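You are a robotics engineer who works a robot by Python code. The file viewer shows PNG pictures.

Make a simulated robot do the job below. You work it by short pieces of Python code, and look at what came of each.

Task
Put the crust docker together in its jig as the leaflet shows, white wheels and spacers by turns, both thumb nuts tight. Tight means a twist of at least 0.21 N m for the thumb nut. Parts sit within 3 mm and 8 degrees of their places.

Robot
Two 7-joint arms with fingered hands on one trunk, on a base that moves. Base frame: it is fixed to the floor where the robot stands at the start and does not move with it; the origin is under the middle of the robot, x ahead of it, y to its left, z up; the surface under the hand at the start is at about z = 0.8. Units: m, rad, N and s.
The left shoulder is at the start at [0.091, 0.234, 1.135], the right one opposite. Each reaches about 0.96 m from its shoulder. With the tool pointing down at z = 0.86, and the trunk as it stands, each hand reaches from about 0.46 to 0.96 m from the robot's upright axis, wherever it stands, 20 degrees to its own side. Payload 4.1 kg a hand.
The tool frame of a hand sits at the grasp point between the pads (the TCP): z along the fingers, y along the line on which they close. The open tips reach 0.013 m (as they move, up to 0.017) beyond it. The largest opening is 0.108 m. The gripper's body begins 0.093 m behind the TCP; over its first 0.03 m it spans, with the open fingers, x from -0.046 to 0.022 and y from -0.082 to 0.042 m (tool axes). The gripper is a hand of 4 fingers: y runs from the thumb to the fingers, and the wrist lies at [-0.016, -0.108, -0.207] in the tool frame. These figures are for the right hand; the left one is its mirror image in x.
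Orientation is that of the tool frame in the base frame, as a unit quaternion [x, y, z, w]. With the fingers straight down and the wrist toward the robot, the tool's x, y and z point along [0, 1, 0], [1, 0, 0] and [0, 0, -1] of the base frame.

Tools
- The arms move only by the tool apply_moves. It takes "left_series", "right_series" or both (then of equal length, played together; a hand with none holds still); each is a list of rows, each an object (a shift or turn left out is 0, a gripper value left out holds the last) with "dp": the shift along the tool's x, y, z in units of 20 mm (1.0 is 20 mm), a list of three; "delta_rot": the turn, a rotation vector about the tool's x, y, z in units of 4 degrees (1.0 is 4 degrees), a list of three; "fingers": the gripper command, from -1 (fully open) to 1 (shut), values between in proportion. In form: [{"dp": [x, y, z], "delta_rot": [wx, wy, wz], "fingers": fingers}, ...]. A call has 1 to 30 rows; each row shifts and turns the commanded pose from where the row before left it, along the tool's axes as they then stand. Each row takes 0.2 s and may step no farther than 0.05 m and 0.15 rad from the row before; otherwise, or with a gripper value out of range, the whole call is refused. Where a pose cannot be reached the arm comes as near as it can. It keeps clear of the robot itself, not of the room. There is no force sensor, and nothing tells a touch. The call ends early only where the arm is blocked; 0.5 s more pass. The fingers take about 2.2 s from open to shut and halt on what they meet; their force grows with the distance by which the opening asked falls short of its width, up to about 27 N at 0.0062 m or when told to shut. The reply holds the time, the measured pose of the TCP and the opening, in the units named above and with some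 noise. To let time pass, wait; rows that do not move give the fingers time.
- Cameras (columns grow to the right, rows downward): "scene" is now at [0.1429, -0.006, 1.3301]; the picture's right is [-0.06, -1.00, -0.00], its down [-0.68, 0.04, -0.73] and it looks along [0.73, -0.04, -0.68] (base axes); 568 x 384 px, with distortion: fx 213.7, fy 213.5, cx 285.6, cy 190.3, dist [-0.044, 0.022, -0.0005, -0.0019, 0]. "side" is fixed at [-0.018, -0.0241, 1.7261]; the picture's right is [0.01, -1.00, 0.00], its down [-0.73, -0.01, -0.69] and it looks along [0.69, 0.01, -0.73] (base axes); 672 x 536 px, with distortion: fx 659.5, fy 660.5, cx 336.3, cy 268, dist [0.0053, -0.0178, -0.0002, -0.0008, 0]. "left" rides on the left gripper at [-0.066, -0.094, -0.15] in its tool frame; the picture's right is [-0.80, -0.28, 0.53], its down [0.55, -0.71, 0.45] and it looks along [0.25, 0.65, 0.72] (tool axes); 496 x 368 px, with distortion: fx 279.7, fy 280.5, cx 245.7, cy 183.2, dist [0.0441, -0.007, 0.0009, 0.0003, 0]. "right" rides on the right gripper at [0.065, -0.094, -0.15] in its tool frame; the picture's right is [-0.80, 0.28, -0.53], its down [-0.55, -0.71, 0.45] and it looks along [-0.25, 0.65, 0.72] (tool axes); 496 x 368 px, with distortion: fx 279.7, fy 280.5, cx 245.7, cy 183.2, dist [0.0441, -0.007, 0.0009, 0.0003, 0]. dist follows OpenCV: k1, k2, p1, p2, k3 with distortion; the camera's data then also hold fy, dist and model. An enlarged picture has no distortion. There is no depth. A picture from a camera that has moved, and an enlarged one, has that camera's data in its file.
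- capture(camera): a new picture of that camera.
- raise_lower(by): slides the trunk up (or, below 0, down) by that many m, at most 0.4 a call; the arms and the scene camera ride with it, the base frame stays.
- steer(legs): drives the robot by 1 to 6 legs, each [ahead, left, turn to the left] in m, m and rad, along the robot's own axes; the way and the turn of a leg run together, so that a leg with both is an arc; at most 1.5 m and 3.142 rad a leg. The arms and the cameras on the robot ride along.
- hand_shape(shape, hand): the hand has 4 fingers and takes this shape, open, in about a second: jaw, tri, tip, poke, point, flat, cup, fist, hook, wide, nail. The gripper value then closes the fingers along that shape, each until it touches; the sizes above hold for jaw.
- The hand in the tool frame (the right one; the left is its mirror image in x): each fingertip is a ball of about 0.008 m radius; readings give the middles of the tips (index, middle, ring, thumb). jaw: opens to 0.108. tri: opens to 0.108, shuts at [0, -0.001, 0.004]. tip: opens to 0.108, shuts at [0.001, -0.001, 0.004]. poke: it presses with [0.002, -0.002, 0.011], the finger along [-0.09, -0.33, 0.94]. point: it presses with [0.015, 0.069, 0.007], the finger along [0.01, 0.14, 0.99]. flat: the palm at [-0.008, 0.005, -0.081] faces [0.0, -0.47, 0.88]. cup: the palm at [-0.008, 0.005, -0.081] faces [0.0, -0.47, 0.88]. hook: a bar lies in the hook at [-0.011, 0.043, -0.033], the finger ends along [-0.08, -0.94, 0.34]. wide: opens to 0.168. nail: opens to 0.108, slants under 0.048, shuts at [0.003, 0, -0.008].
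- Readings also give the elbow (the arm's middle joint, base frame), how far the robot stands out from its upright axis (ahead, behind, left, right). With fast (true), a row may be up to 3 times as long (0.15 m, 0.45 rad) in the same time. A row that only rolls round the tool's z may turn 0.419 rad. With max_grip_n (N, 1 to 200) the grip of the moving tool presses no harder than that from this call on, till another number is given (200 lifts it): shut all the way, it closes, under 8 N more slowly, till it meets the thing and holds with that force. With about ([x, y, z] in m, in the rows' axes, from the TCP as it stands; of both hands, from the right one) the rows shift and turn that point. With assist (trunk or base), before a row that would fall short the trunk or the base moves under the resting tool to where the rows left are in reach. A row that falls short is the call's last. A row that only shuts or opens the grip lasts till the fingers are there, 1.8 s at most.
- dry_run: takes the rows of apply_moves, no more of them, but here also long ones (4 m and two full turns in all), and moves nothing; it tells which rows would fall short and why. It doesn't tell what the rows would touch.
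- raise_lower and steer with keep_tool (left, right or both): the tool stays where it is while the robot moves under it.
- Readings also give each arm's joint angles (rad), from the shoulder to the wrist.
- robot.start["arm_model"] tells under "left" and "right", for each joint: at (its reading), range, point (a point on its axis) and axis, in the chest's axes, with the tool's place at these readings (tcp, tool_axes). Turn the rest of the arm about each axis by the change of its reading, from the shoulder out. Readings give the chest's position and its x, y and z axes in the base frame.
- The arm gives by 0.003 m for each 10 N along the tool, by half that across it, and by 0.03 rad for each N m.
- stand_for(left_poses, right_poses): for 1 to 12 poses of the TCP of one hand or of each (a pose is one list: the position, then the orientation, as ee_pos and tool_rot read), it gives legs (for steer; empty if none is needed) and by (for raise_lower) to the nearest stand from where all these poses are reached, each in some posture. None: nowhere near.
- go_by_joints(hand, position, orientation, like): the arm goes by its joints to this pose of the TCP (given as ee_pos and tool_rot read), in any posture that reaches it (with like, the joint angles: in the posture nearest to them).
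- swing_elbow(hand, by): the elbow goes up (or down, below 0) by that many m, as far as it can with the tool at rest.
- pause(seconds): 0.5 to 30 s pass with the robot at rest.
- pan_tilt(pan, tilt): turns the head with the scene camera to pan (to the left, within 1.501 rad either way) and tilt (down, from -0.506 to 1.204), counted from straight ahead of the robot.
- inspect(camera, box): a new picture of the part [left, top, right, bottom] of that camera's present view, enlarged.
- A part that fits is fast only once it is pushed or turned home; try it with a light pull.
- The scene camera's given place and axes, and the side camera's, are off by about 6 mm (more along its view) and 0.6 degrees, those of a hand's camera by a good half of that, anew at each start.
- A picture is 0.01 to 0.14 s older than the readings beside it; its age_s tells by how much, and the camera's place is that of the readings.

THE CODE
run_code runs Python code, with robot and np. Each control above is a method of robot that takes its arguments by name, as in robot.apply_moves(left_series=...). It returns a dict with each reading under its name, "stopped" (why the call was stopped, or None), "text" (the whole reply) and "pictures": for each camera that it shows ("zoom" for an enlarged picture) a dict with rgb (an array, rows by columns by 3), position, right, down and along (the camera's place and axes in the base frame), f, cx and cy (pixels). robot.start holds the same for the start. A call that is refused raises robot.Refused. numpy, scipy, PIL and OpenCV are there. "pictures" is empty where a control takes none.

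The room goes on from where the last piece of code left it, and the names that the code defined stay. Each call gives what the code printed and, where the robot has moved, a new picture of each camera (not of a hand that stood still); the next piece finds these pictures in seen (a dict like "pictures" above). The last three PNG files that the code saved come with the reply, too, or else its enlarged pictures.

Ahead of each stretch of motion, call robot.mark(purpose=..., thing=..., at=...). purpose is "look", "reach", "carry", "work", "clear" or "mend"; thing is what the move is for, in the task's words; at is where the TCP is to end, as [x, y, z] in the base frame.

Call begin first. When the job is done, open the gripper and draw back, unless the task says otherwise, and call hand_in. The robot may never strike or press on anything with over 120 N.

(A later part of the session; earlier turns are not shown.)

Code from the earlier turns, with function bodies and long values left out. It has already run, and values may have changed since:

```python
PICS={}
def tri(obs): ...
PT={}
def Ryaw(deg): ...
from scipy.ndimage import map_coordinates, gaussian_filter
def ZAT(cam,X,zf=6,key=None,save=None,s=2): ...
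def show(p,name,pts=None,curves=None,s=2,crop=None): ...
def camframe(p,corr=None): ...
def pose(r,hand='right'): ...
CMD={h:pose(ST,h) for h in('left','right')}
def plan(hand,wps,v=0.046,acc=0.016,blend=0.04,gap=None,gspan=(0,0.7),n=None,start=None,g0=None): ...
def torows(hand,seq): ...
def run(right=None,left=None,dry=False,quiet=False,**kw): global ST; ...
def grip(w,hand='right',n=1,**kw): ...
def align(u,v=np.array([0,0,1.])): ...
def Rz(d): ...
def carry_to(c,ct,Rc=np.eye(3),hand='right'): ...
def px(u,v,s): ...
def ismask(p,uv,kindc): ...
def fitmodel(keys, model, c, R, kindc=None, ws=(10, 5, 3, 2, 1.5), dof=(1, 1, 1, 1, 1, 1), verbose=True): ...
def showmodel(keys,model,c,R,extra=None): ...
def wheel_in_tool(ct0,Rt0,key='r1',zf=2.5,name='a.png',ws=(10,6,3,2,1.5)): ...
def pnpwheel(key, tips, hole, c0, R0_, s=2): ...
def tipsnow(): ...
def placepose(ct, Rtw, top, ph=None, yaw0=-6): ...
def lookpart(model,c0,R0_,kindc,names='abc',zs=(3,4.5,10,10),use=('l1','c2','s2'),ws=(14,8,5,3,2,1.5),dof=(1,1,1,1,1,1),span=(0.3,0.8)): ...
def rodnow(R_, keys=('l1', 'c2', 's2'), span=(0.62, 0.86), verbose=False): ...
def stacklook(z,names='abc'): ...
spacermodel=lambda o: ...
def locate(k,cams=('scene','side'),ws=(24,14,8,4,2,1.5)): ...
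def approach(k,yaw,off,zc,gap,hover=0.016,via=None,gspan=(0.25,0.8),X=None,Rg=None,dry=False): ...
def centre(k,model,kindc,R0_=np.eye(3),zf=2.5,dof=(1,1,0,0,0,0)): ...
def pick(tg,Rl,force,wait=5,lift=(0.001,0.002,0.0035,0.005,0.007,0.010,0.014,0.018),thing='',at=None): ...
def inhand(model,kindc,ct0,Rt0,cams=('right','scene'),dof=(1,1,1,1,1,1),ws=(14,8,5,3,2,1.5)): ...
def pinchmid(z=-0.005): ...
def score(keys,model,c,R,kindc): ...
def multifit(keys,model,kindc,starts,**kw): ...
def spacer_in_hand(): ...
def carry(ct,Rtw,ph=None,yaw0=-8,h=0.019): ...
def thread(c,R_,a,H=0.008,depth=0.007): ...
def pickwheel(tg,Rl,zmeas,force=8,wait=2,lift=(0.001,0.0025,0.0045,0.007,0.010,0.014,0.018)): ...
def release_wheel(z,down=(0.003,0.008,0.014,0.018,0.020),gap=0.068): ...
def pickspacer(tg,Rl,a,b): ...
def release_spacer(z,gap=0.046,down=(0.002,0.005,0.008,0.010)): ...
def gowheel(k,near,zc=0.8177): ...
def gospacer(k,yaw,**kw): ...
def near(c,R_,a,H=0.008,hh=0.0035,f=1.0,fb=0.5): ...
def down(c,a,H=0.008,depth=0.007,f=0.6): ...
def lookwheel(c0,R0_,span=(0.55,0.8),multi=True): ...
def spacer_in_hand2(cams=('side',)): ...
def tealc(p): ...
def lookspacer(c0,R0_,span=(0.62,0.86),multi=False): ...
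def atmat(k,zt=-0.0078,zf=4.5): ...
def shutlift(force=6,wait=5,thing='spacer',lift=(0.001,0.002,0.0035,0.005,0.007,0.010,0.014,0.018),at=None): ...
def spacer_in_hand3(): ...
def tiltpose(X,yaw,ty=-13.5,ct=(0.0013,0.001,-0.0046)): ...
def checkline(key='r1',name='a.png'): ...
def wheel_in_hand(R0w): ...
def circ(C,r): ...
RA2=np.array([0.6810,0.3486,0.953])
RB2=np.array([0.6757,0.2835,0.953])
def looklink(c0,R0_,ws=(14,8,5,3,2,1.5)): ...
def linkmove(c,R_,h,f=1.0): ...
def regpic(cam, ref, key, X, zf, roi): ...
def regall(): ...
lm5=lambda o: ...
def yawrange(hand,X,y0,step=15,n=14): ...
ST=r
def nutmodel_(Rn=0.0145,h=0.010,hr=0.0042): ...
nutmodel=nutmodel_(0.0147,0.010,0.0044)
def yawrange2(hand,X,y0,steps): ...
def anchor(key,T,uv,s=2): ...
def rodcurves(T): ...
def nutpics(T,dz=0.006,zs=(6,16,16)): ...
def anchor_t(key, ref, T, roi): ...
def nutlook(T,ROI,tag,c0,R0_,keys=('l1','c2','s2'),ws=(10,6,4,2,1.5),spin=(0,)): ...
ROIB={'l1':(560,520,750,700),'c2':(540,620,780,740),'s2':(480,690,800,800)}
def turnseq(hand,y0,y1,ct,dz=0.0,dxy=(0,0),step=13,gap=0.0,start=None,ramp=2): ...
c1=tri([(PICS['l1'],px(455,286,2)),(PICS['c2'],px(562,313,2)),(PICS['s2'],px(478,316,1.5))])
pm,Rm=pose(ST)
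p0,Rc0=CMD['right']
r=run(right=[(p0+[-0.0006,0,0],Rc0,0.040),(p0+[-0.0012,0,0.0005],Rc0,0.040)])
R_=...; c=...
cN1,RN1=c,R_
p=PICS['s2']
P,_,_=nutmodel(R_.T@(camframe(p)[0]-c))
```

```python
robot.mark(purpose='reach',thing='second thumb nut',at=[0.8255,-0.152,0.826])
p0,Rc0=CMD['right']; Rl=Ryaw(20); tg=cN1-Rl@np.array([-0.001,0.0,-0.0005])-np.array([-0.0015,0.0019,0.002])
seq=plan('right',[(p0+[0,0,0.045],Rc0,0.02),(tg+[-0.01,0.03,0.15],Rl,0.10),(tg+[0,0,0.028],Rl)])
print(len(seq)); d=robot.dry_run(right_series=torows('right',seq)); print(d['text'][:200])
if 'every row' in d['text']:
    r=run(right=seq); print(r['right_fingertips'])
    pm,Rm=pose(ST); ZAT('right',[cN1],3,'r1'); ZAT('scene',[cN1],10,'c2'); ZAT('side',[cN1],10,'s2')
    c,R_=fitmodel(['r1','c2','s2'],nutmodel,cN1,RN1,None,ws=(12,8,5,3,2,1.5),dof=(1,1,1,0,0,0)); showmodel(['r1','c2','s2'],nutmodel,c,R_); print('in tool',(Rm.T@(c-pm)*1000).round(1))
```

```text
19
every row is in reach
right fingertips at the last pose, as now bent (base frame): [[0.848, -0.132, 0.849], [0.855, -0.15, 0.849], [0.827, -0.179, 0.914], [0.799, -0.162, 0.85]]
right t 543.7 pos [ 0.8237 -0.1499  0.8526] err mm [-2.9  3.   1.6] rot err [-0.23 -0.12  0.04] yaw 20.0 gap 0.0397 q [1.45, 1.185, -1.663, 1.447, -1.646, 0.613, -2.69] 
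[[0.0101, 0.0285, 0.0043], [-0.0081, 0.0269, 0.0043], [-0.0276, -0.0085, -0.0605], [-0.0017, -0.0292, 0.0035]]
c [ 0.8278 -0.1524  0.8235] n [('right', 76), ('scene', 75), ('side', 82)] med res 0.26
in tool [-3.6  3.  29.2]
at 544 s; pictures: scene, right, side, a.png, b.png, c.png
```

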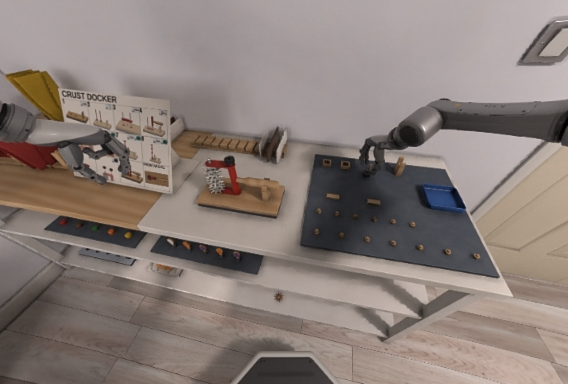

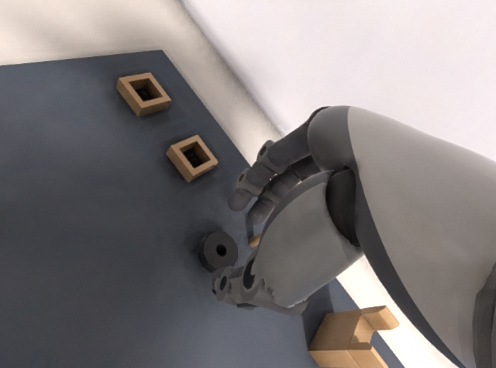

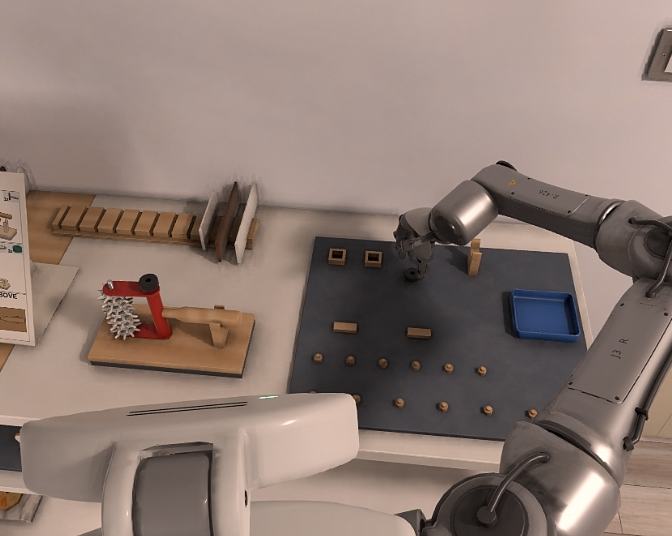

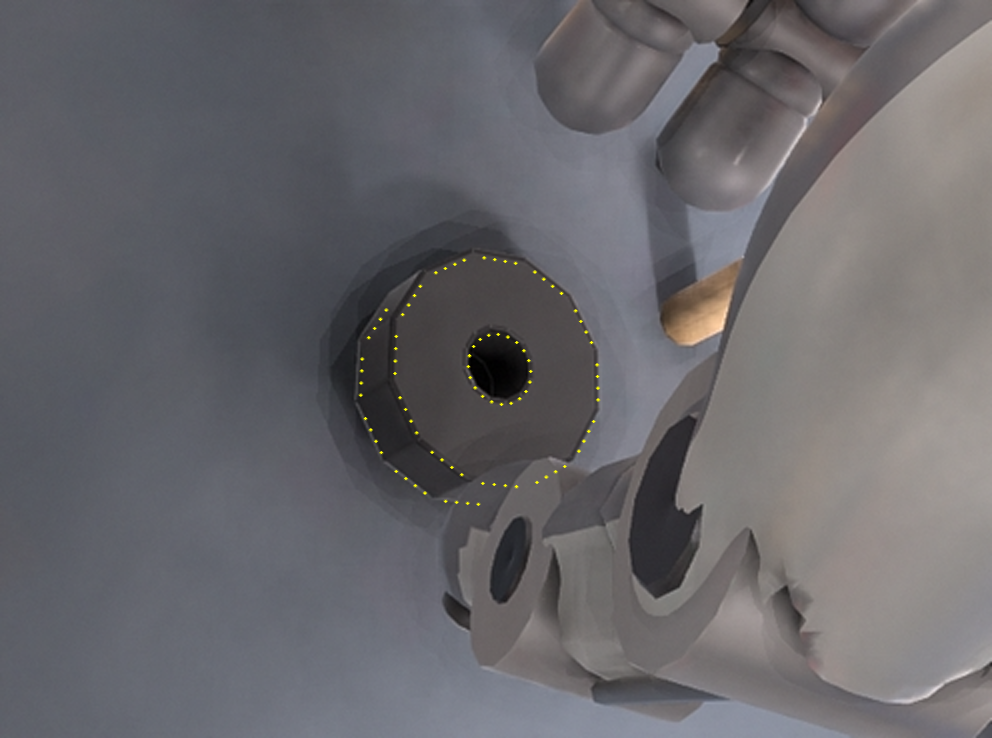

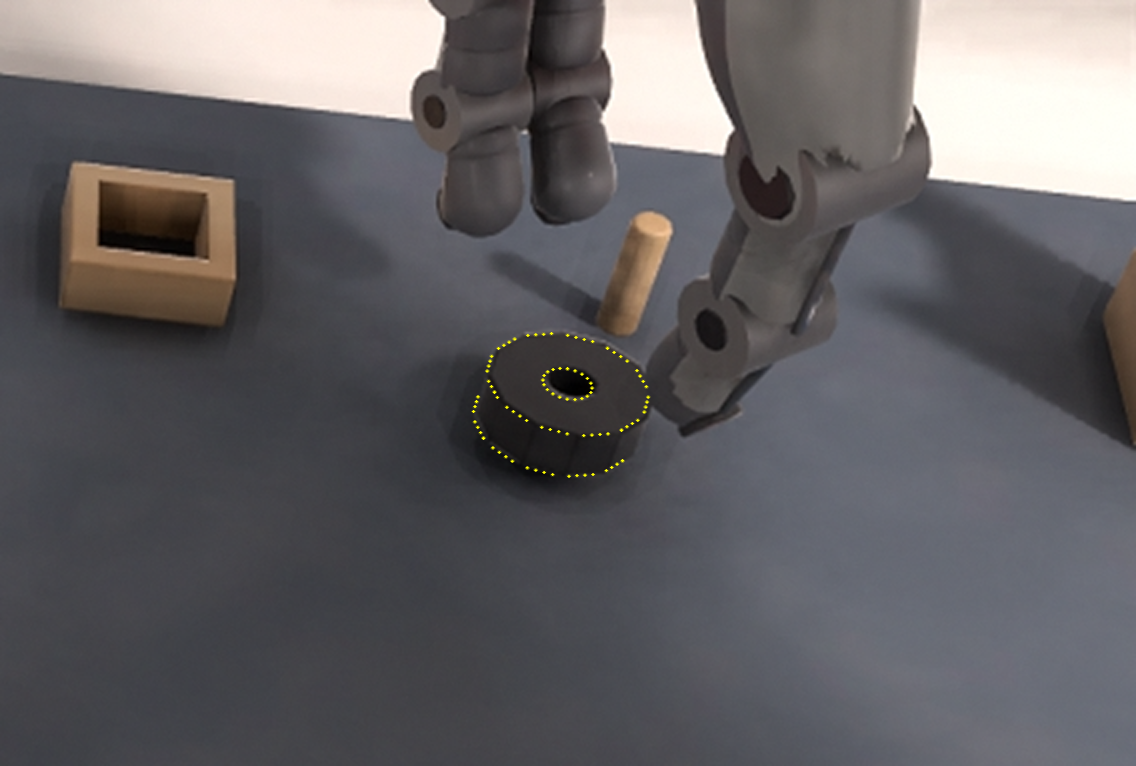

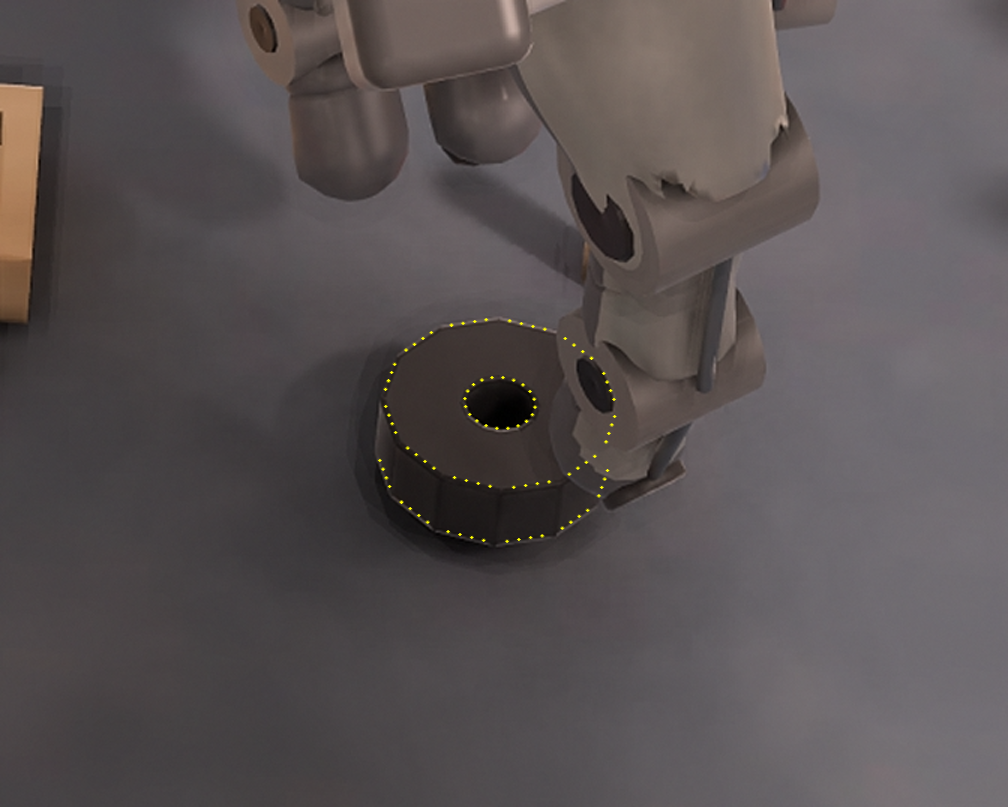

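```python
c,R_=fitmodel(['r1'],nutmodel,cN1,RN1,None,ws=(12,8,5,3,2,1.5),dof=(1,1,0,0,0,0)); a=Rm.T@(c-pm); print('in tool',(a*1000).round(1))
p0,Rc0=CMD['right']; tg=p0+Rc0@(a-np.array([-0.001,0.0003,-0.0005])); print(tg)
r=run(right=plan('right',[(tg+[0,0,0.016],Rc0,0.005),(tg,Rc0)],v=0.008,acc=0.004)); print(r['right_fingertips'])
r=grip(0.0,n=2,max_grip_n=12)
robot.mark(purpose='carry',thing='second thumb nut',at=[float(RA2[0]),float(RA2[1]),0.962])
p0,Rc0=CMD['right']
r=run(right=[(p0+[0,0,d],Rc0,0.0) for d in(0.002,0.006,0.012,0.02)]); print(r['right_fingertips'])
pm,Rm=pose(ST); c0=pm+Rm@np.array([-0.001,0,0])
ZAT('right',[c0],3,'r1'); ZAT('scene',[c0],10,'c2'); ZAT('side',[c0],10,'s2')
c,R_=multifit(['r1','c2','s2'],nutmodel,None,[(c0,Rz(a)) for a in(20,27.5,35)],ws=(10,6,4,2,1.5)); showmodel(['r1','c2','s2'],nutmodel,c,R_)
print('in tool',(Rm.T@(c-pm)*1000).round(1),'normal',(Rm.T@R_)[:,2].round(3))
```

```text
c [ 0.827  -0.1516  0.8255] n [('right', 77)] med res 0.22
in tool [-2.6  2.5 27.1]
[ 0.8292 -0.1537  0.8234]
right t 545.3 pos [ 0.828  -0.1519  0.8258] err mm [-1.2  1.8  2.4] rot err [-0.23 -0.12  0.04] yaw 20.0 gap 0.0397 q [1.408, 1.155, -1.667, 1.415, -1.669, 0.574, -2.684] 
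[[0.0101, 0.0285, 0.0043], [-0.0081, 0.0269, 0.0043], [-0.0276, -0.0085, -0.0605], [-0.0017, -0.0292, 0.0035]]
right t 547.0 pos [ 0.828  -0.1518  0.826 ] err mm [-1.2  1.9  2.6] rot err [-0.23 -0.12  0.04] yaw 20.0 gap 0.0224 q [1.408, 1.155, -1.667, 1.415, -1.669, 0.574, -2.684] 
[[0.0092, 0.0185, 0.0028], [-0.0085, 0.0179, 0.006], [-0.0266, -0.0071, -0.0655], [-0.0009, -0.0196, 0.0028]]
right t 548.3 pos [ 0.8267 -0.1522  0.846 ] err mm [-2.5  1.5  2.6] rot err [-0.23 -0.12  0.04] yaw 20.0 gap 0.0214 q [1.431, 1.175, -1.655, 1.429, -1.648, 0.604, -2.698] 
[[0.0099, 0.02, 0.0045], [-0.0086, 0.017, 0.0036], [-0.0269, -0.0049, -0.0713], [-0.0009, -0.0196, 0.0028]]
score 147.9
in tool [1.  2.5 2.2] normal [-0.014  0.038 -0.999]
at 548 s; pictures: scene, right, side, a.png, b.png, c.png
```

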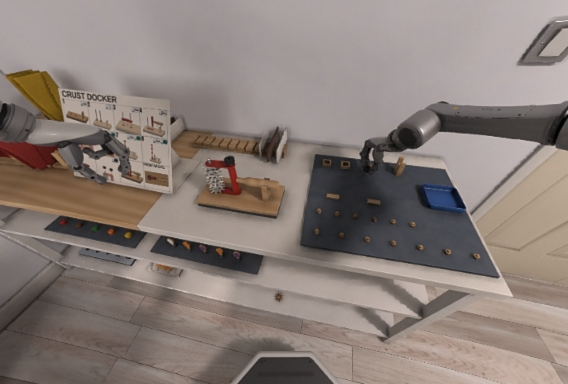

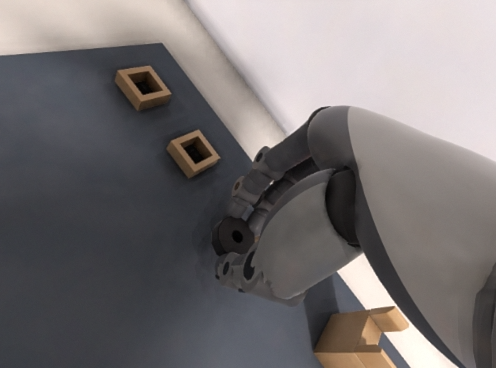

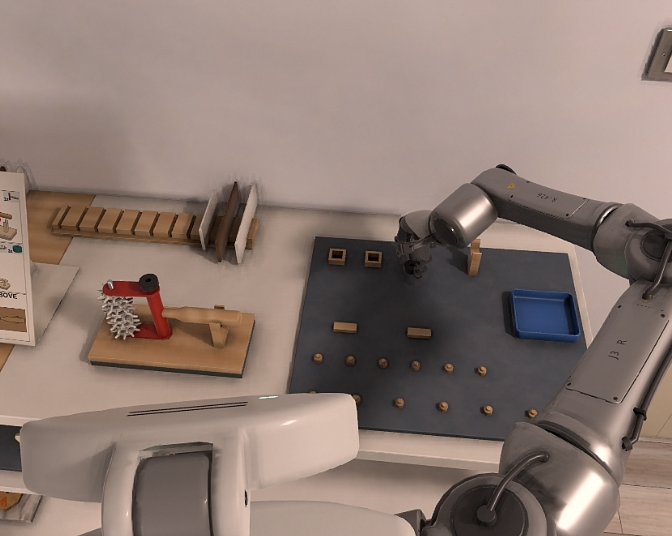

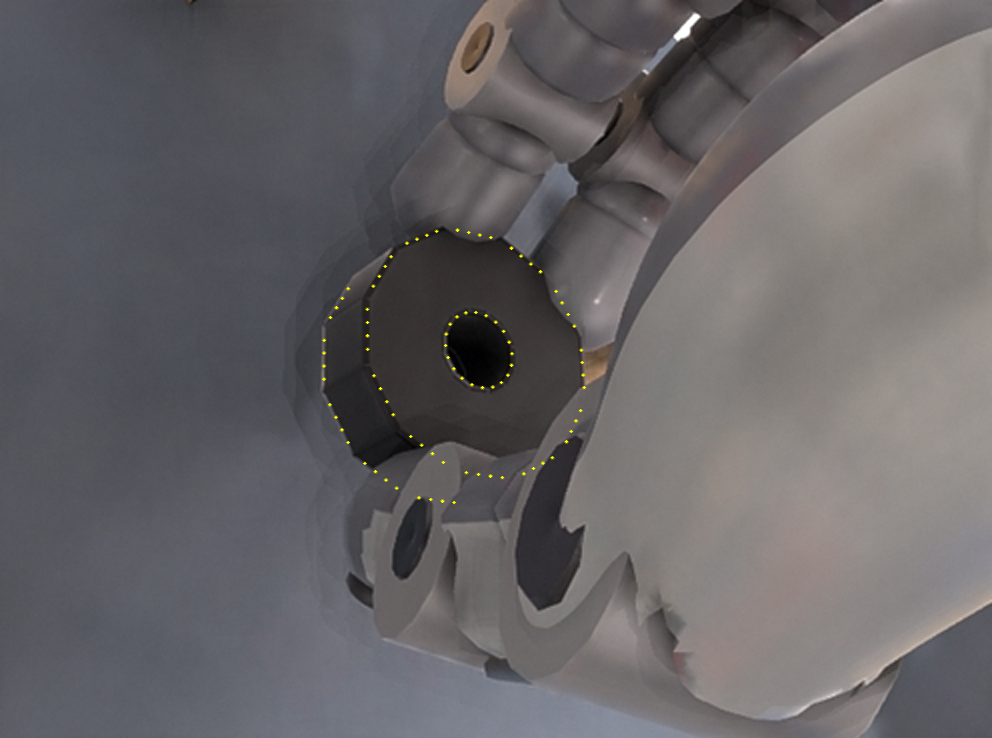

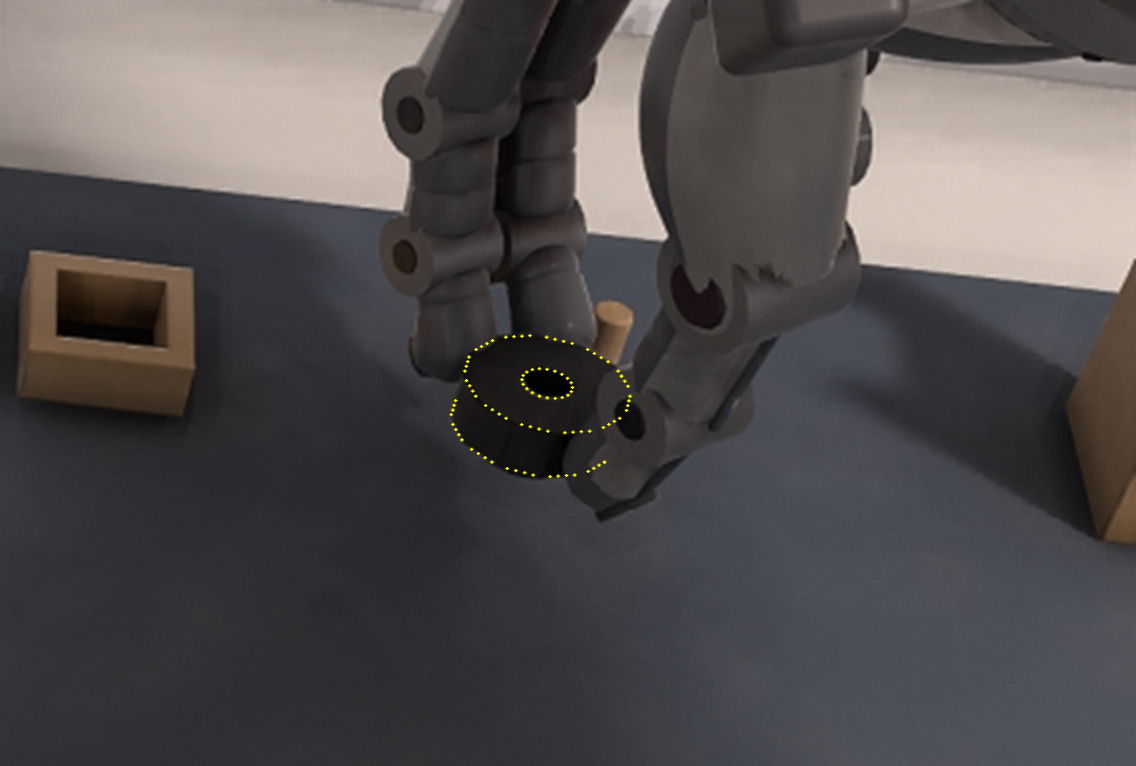

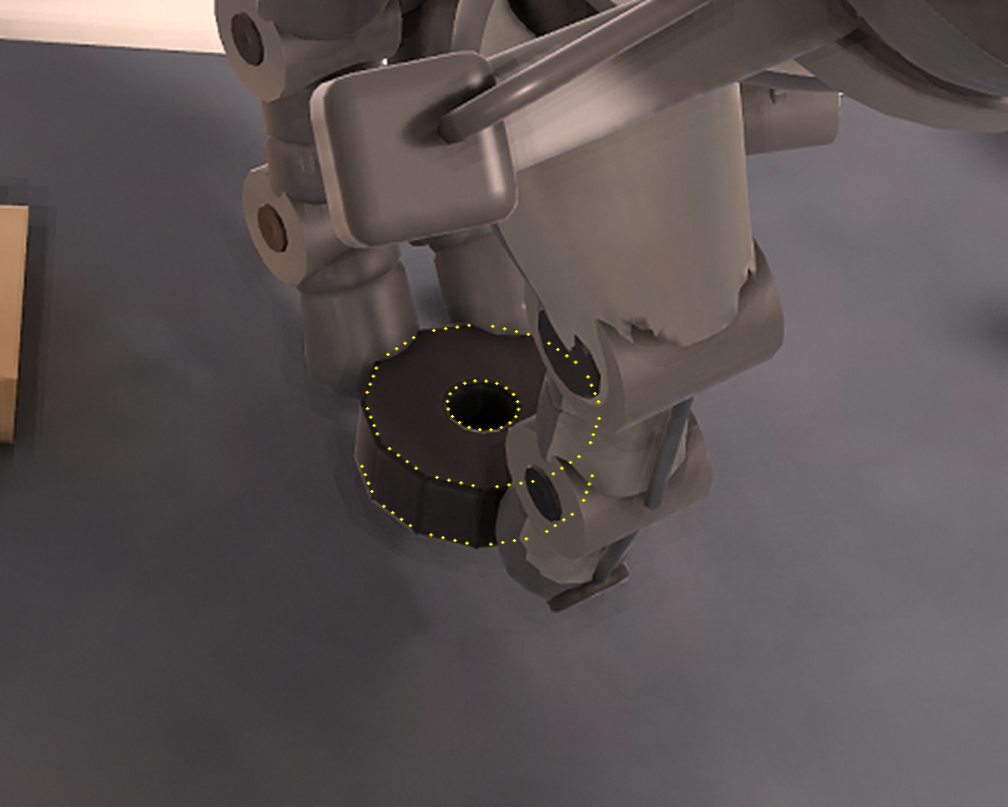

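```python
nutpics(RA2)
for k,nm in zip(['l1','c2','s2'],'abc'): show(PICS[k],nm+'.png',{'A':RA2},rodcurves(RA2),s=2 if k!='s2' else 1.5)
```

```text
at 548 s; pictures: a.png, b.png, c.png
```

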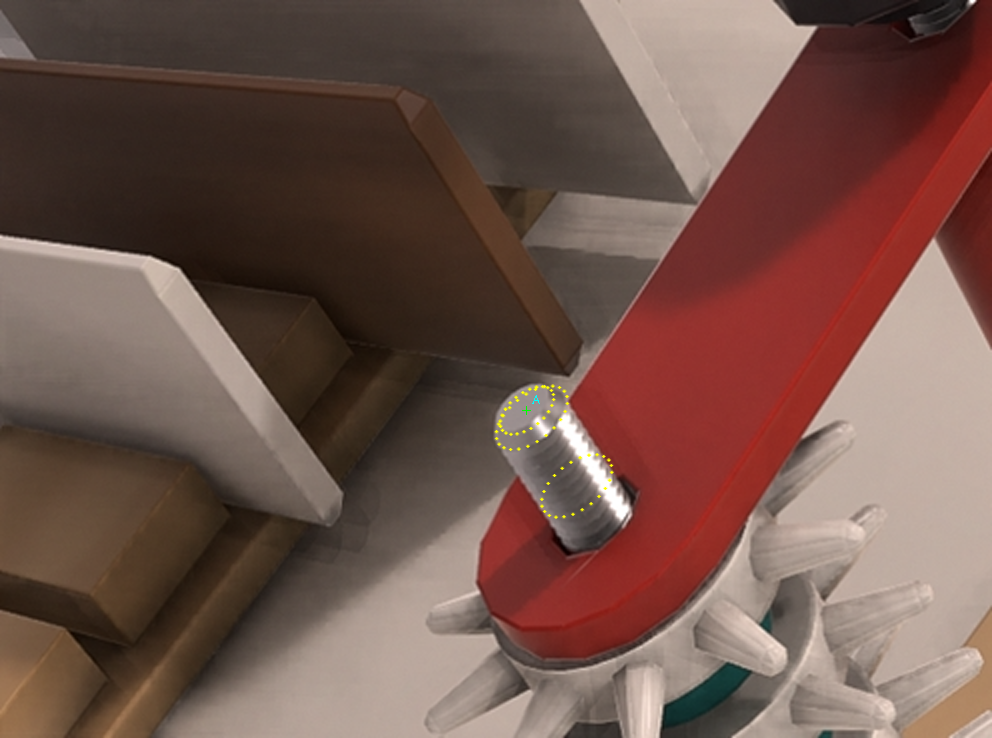

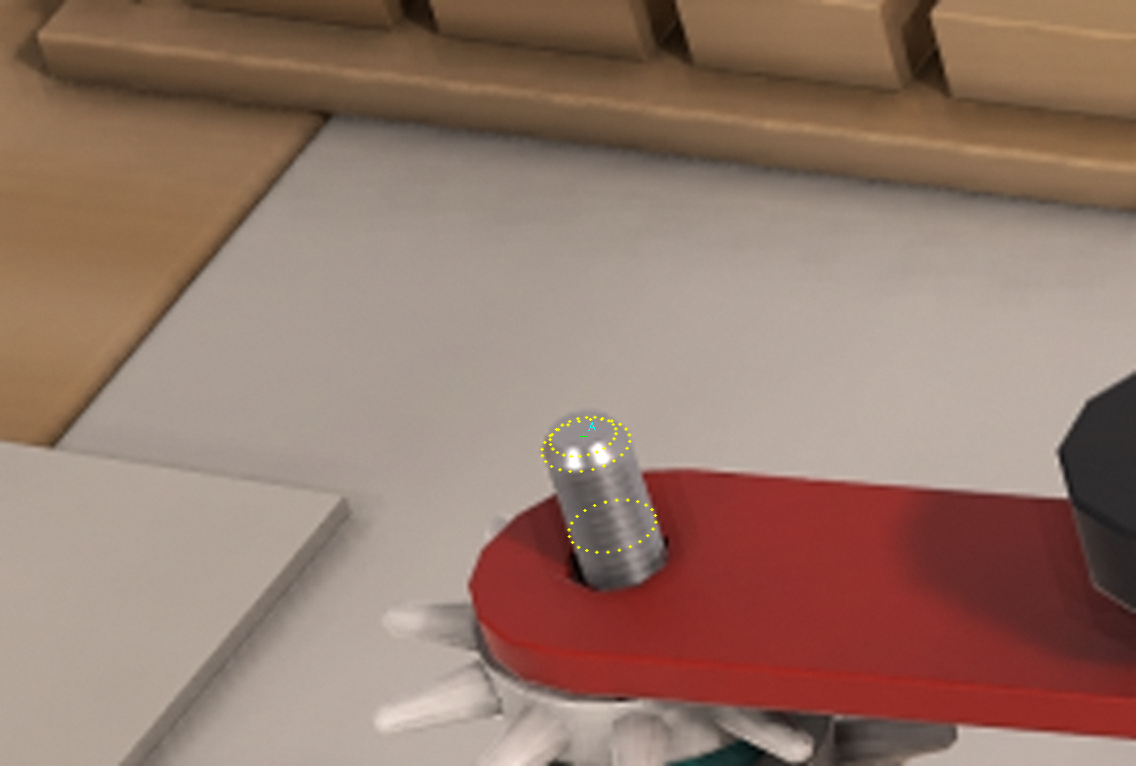

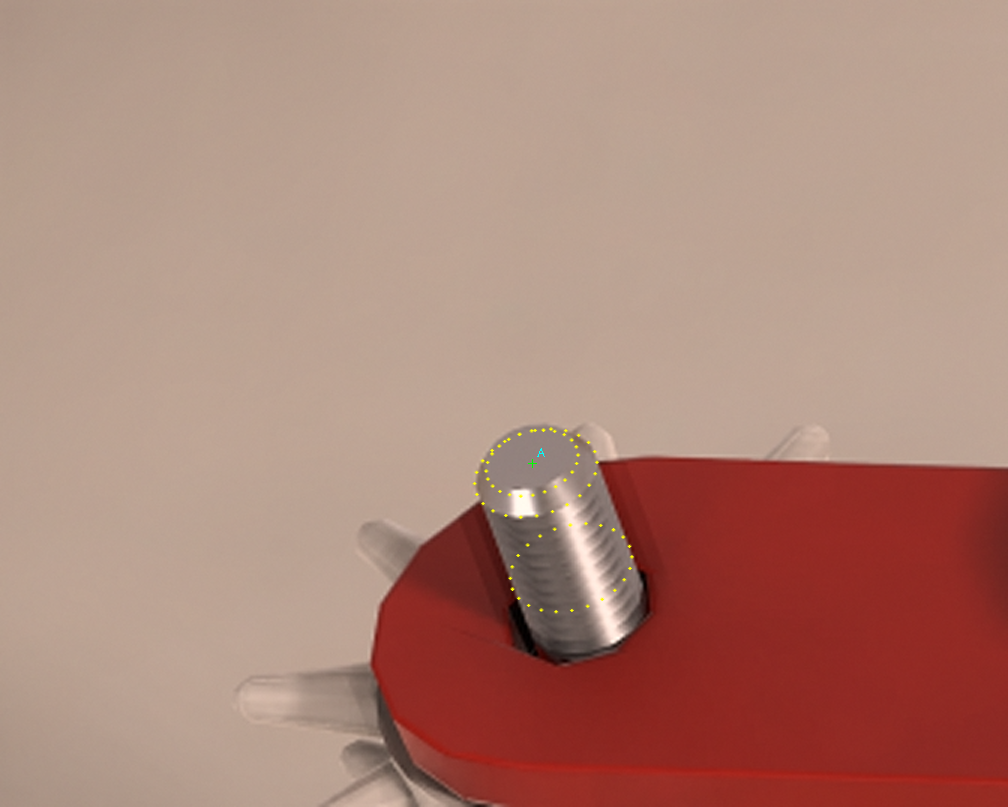

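```python
anchor('l1',RA2,(527,409)); anchor('c2',RA2,(585,431)); anchor('s2',RA2,(534,457),1.5)
for k in('l1','c2','s2'): PICS[k+'A']=PICS[k]
ROIA={'l1':(520,590,900,730),'c2':(380,600,760,760),'s2':(230,660,800,800)}
ctN=np.array([0.0005,0.0008,0.0005]); Rt=Ryaw(40)
tg=RA2+[0,0,0.0195]-Rt@ctN-np.array([-0.0003,0.0024,0.0015])
p0,Rc0=CMD['right']; d=(tg-p0)*[1,1,0]; d/=np.linalg.norm(d)
seq=plan('right',[(p0*[1,1,0]+d*0.06+[0,0,0.97],Ryaw(20),0.10),(tg+[0.005,-0.10,0.036],Rt,0.05),(tg+[0,0,0.028],Rt,0.025),(tg,Rt)],v=0.045,acc=0.013)
print(np.array([s[0] for s in seq]).round(3))
d=robot.dry_run(right_series=torows('right',seq)); print(d['text'][:200])
if 'every row' in d['text']:
    r=run(right=seq); print(r['right_fingertips'])
    pm,Rm=pose(ST); c0=pm+Rm@ctN
    nutpics(RA2)
    for k in ROIA: anchor_t(k,k+'A',RA2,ROIA[k])
    for k,nm in zip(['l1','c2','s2'],'abc'): show(PICS[k],nm+'.png',{'T':RA2,'c':c0},s=2 if k!='s2' else 1.5)
```

```text
l1 shift [ 0.3 -0.5]
c2 shift [ 1.1 -2.6]
s2 shift [ 1.5 -3.7]
[[ 0.828 -0.151  0.85 ]
 [ 0.826 -0.143  0.867]
 [ 0.822 -0.13   0.895]
 [ 0.815 -0.107  0.929]
 [ 0.804 -0.075  0.956]
 [ 0.791 -0.038  0.973]
 [ 0.776  0.002  0.981]
 [ 0.761  0.042  0.985]
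 [ 0.746  0.082  0.99 ]
 [ 0.731  0.122  0.994]
 [ 0.717  0.162  0.998]
 [ 0.702  0.203  1.003]
 [ 0.69   0.244  1.005]
 [ 0.684  0.286  1.004]
 [ 0.682  0.32   1.002]
 [ 0.681  0.342  0.992]
 [ 0.681  0.345  0.977]
 [ 0.681  0.345  0.971]]
every row is in reach
right fingertips at the last pose, as now bent (base frame): [[0.688, 0.368, 0.968], [0.699, 0.352, 0.968], [0.694, 0.324, 1.043], [0.666, 0.335, 0.969]]
right t 552.4 pos [0.6799 0.3485 0.9714] err mm [-1.1  3.2 -0.1] rot err [-0.26 -0.01  0.1 ] yaw 40.1 gap 0.0214 q [1.871, 0.304, -1.545, 1.185, -1.649, 0.929, -2.335] 
[[0.0099, 0.02, 0.0045], [-0.01, 0.0176, 0.0055], [-0.0269, -0.0049, -0.0713], [-0.0009, -0.0196, 0.0028]]
l1 shift [-0.9 -1.9] match 0.96
c2 shift [ 0.9 -2. ] match 0.97
s2 shift [ 1.9 -4. ] match 0.96
at 552 s; pictures: scene, right, side, a.png, b.png, c.png
```

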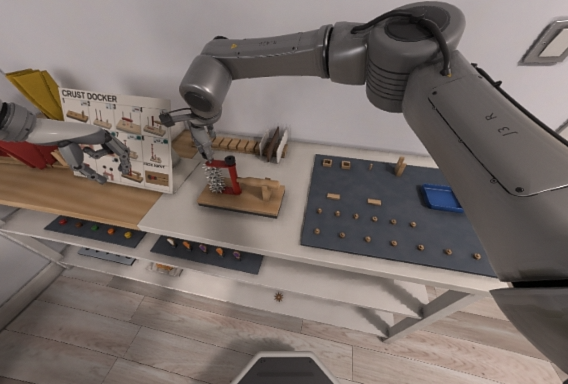

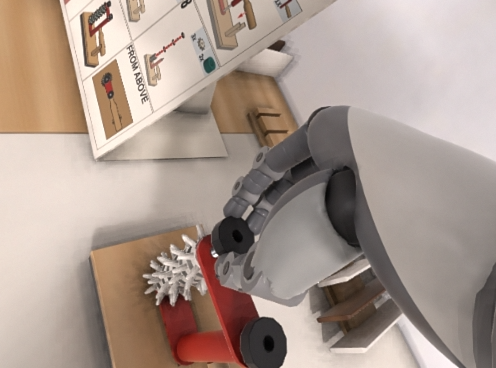

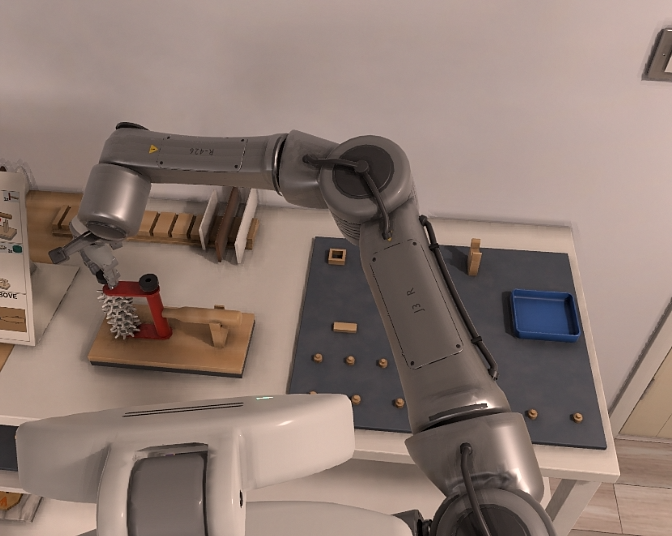

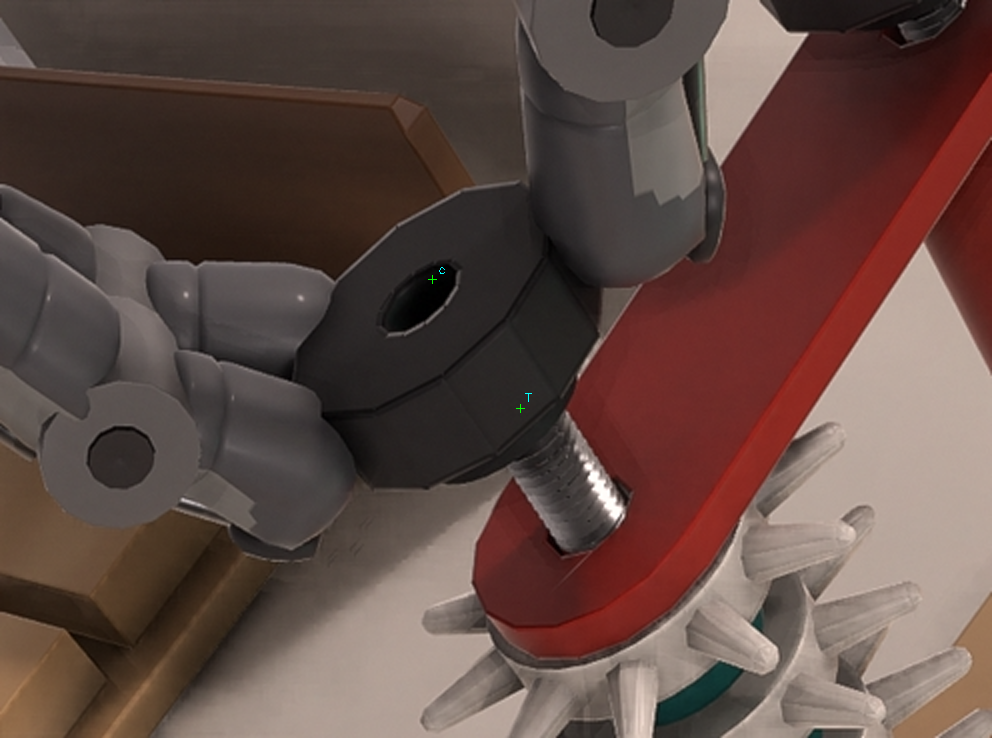

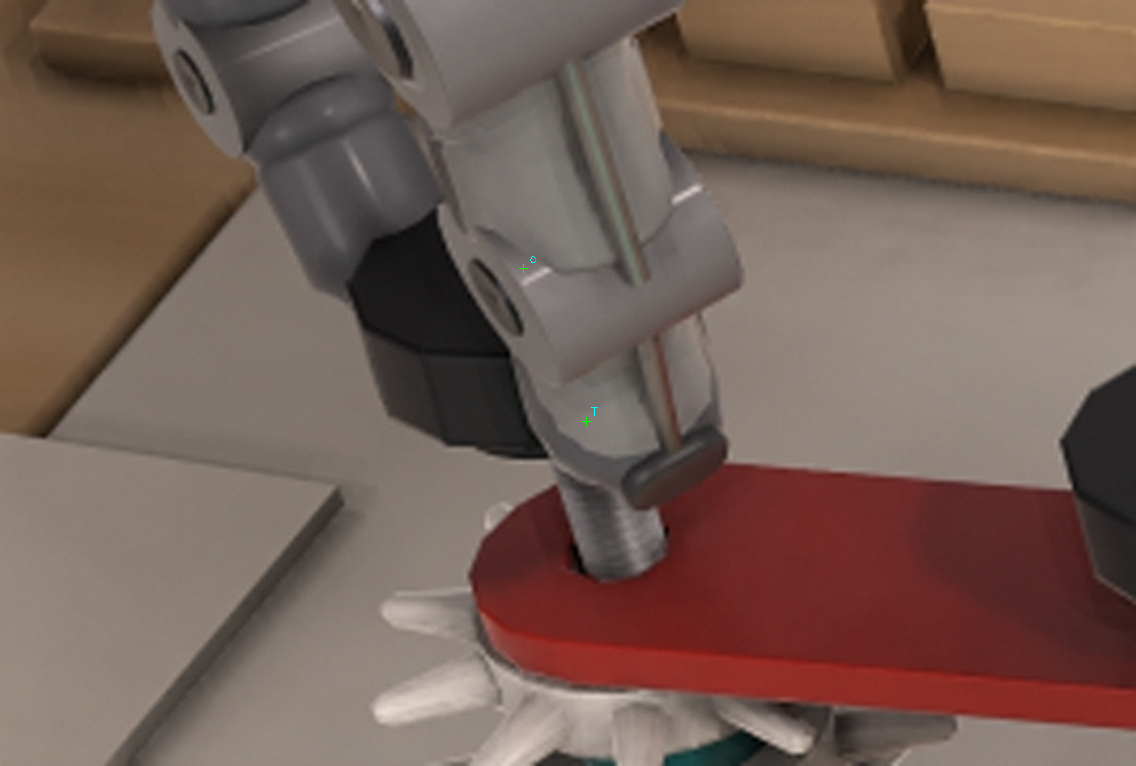

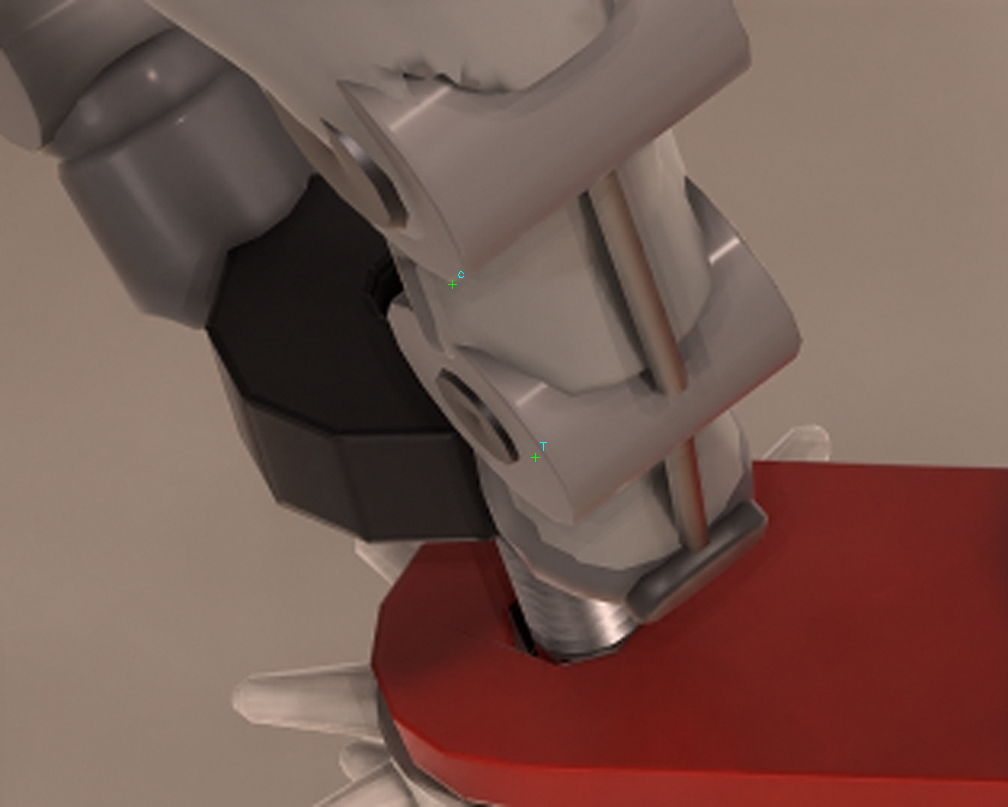

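```python
_ismask0=globals().get('_ismask0',ismask)
def ismask(p,uv,kindc):
    if kindc=='dark':
        im=p['rgb'].astype(float); c=np.stack([map_coordinates(im[...,k],[uv[:,1],uv[:,0]],order=1,cval=255) for k in range(3)],1)
        return c.max(1)<62
    return _ismask0(p,uv,kindc)
c1=tri([(PICS['l1'],px(419,297,2)),(PICS['s2'],px(438,286,1.5))]); print(((c1-RA2)*1000).round(1))
c,R_=multifit(['l1','c2','s2'],nutmodel,'dark',[(c1,Rz(a)) for a in(0,5,10,15,20,25)],ws=(6,4,3,2,1.5))
print('top-tip',((c-RA2)*1000).round(1),'bottom-tip',((c-0.015*R_[:,2]-RA2)*1000).round(1),'normal',R_[:,2].round(3),'in tool',(Rm.T@(c-pm)*1000).round(1),(Rm.T@R_[:,2]).round(3))
showmodel(['l1','c2','s2'],nutmodel,c,R_,{'T':RA2})
```

```text
[ 0.2  2.3 17. ]
score 88.3
top-tip [ 0.3  2.4 17.1] bottom-tip [-0.1  2.7  2.1] normal [ 0.024 -0.022  0.999] in tool [1.  2.7 1.2] [-0.036  0.001 -0.999]
at 552 s; pictures: a.png, b.png, c.png
```

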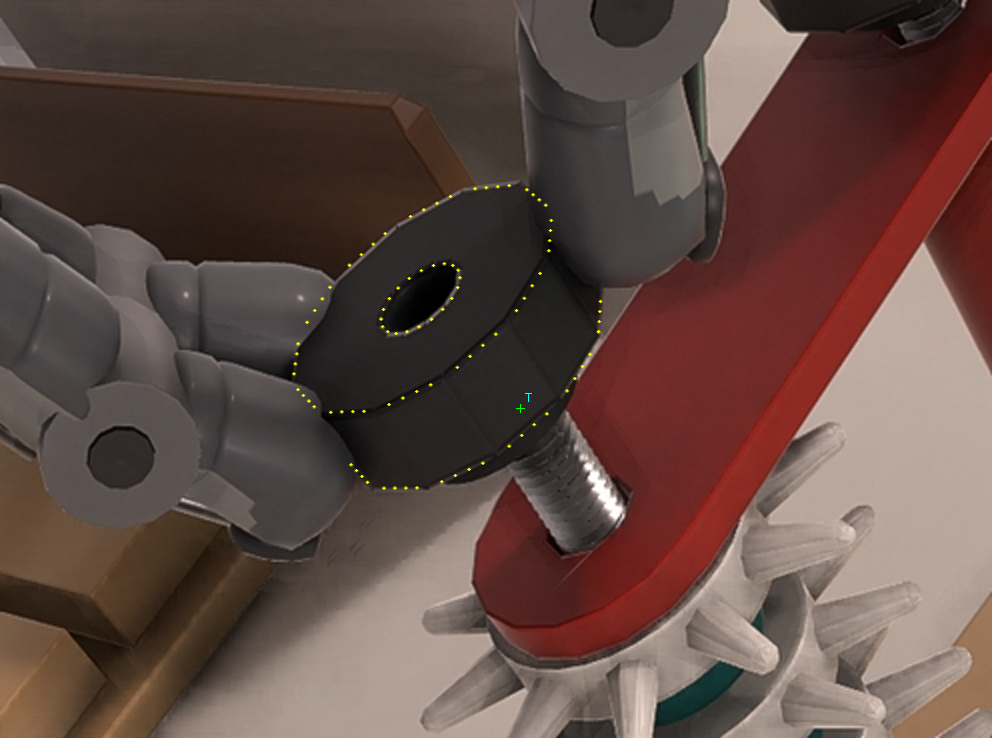

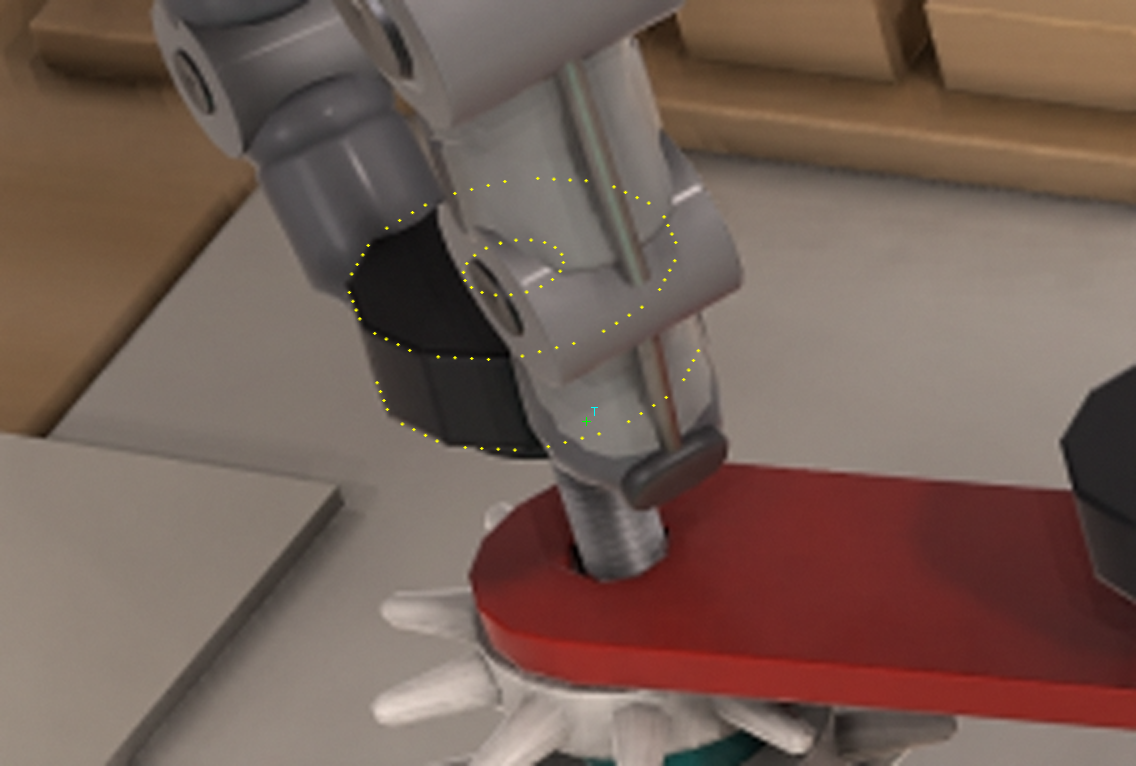

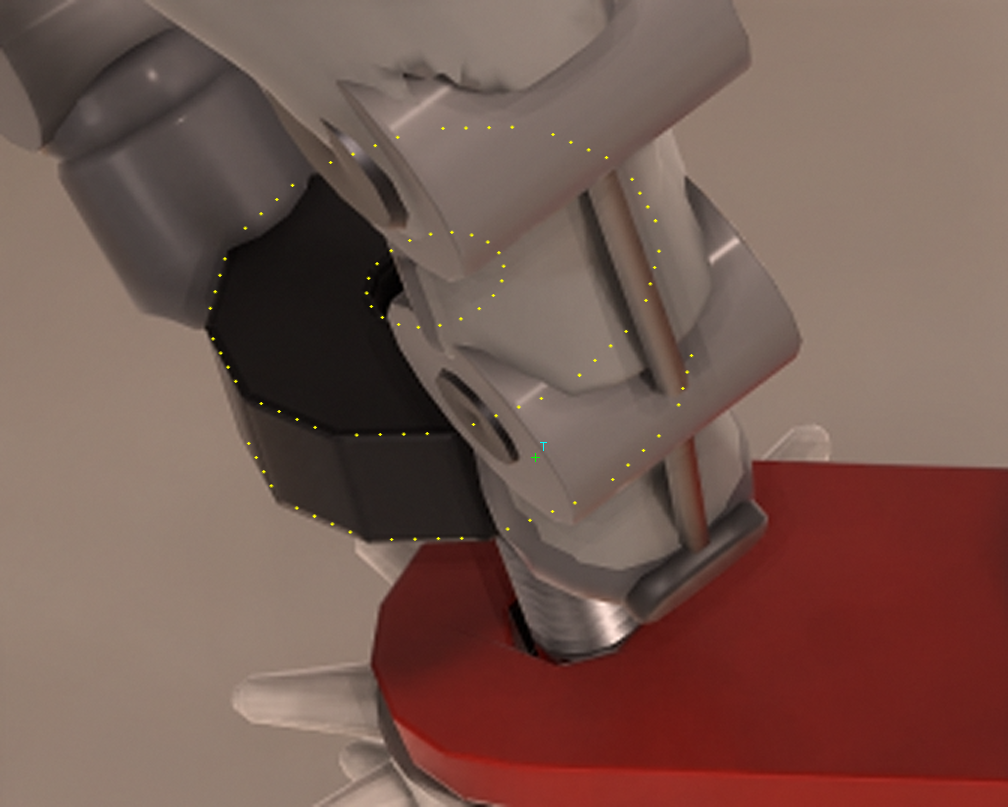

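```python
b=c-0.015*R_[:,2]; p0,Rc0=CMD['right']; Rc=align(R_[:,2]*0.7+np.array([0,0,0.3]))
q,Rn=carry_to(b,RA2+[0,0,0.0021],Rc)
r=run(right=[(q,Rn,0.0)]+[(q+[0,0,-z],Rn,0.0) for z in(0.0003,0.0013,0.0028,0.0044)]); print(r['right_fingertips'])
nutpics(RA2)
for k in ROIA: anchor_t(k,k+'A',RA2,ROIA[k])
c0=RA2+[0,0,0.0128]
c,R_=multifit(['l1','c2','s2'],nutmodel,'dark',[(c0+d,Rc@R_) for d in([0,0,0],[0.001,0,0],[-0.001,0,0],[0,0.001,0],[0,-0.001,0],[0,0,0.0015])],ws=(8,5,3,2,1.5)); pm,Rm=pose(ST)
print('top-tip',((c-RA2)*1000).round(1),'bottom-tip',((c-0.015*R_[:,2]-RA2)*1000).round(1),'normal',R_[:,2].round(3),'in tool',(Rm.T@(c-pm)*1000).round(1))
showmodel(['l1','c2','s2'],nutmodel,c,R_,{'T':RA2})
```

```text
right t 554.7 pos [0.6814 0.3462 0.969 ] err mm [0.6 3.4 1.9] rot err [-0.31 -0.27  0.05] yaw 40.1 gap 0.0218 q [1.88, 0.302, -1.56, 1.199, -1.674, 0.93, -2.316] 
[[0.0099, 0.02, 0.0045], [-0.01, 0.0176, 0.0055], [-0.0269, -0.0049, -0.0713], [-0.0009, -0.0196, 0.0028]]
l1 shift [-0.9 -2.4] match 0.96
c2 shift [ 1.4 -2.2] match 0.97
s2 shift [ 2.7 -4.1] match 0.96
score 84.5
top-tip [ 0.8 -0.6 13.3] bottom-tip [ 0.4 -0.3 -1.7] normal [ 0.022 -0.02   1.   ] in tool [1.2 1.4 2.7]
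at 555 s; pictures: scene, right, side, a.png, b.png, c.png
```

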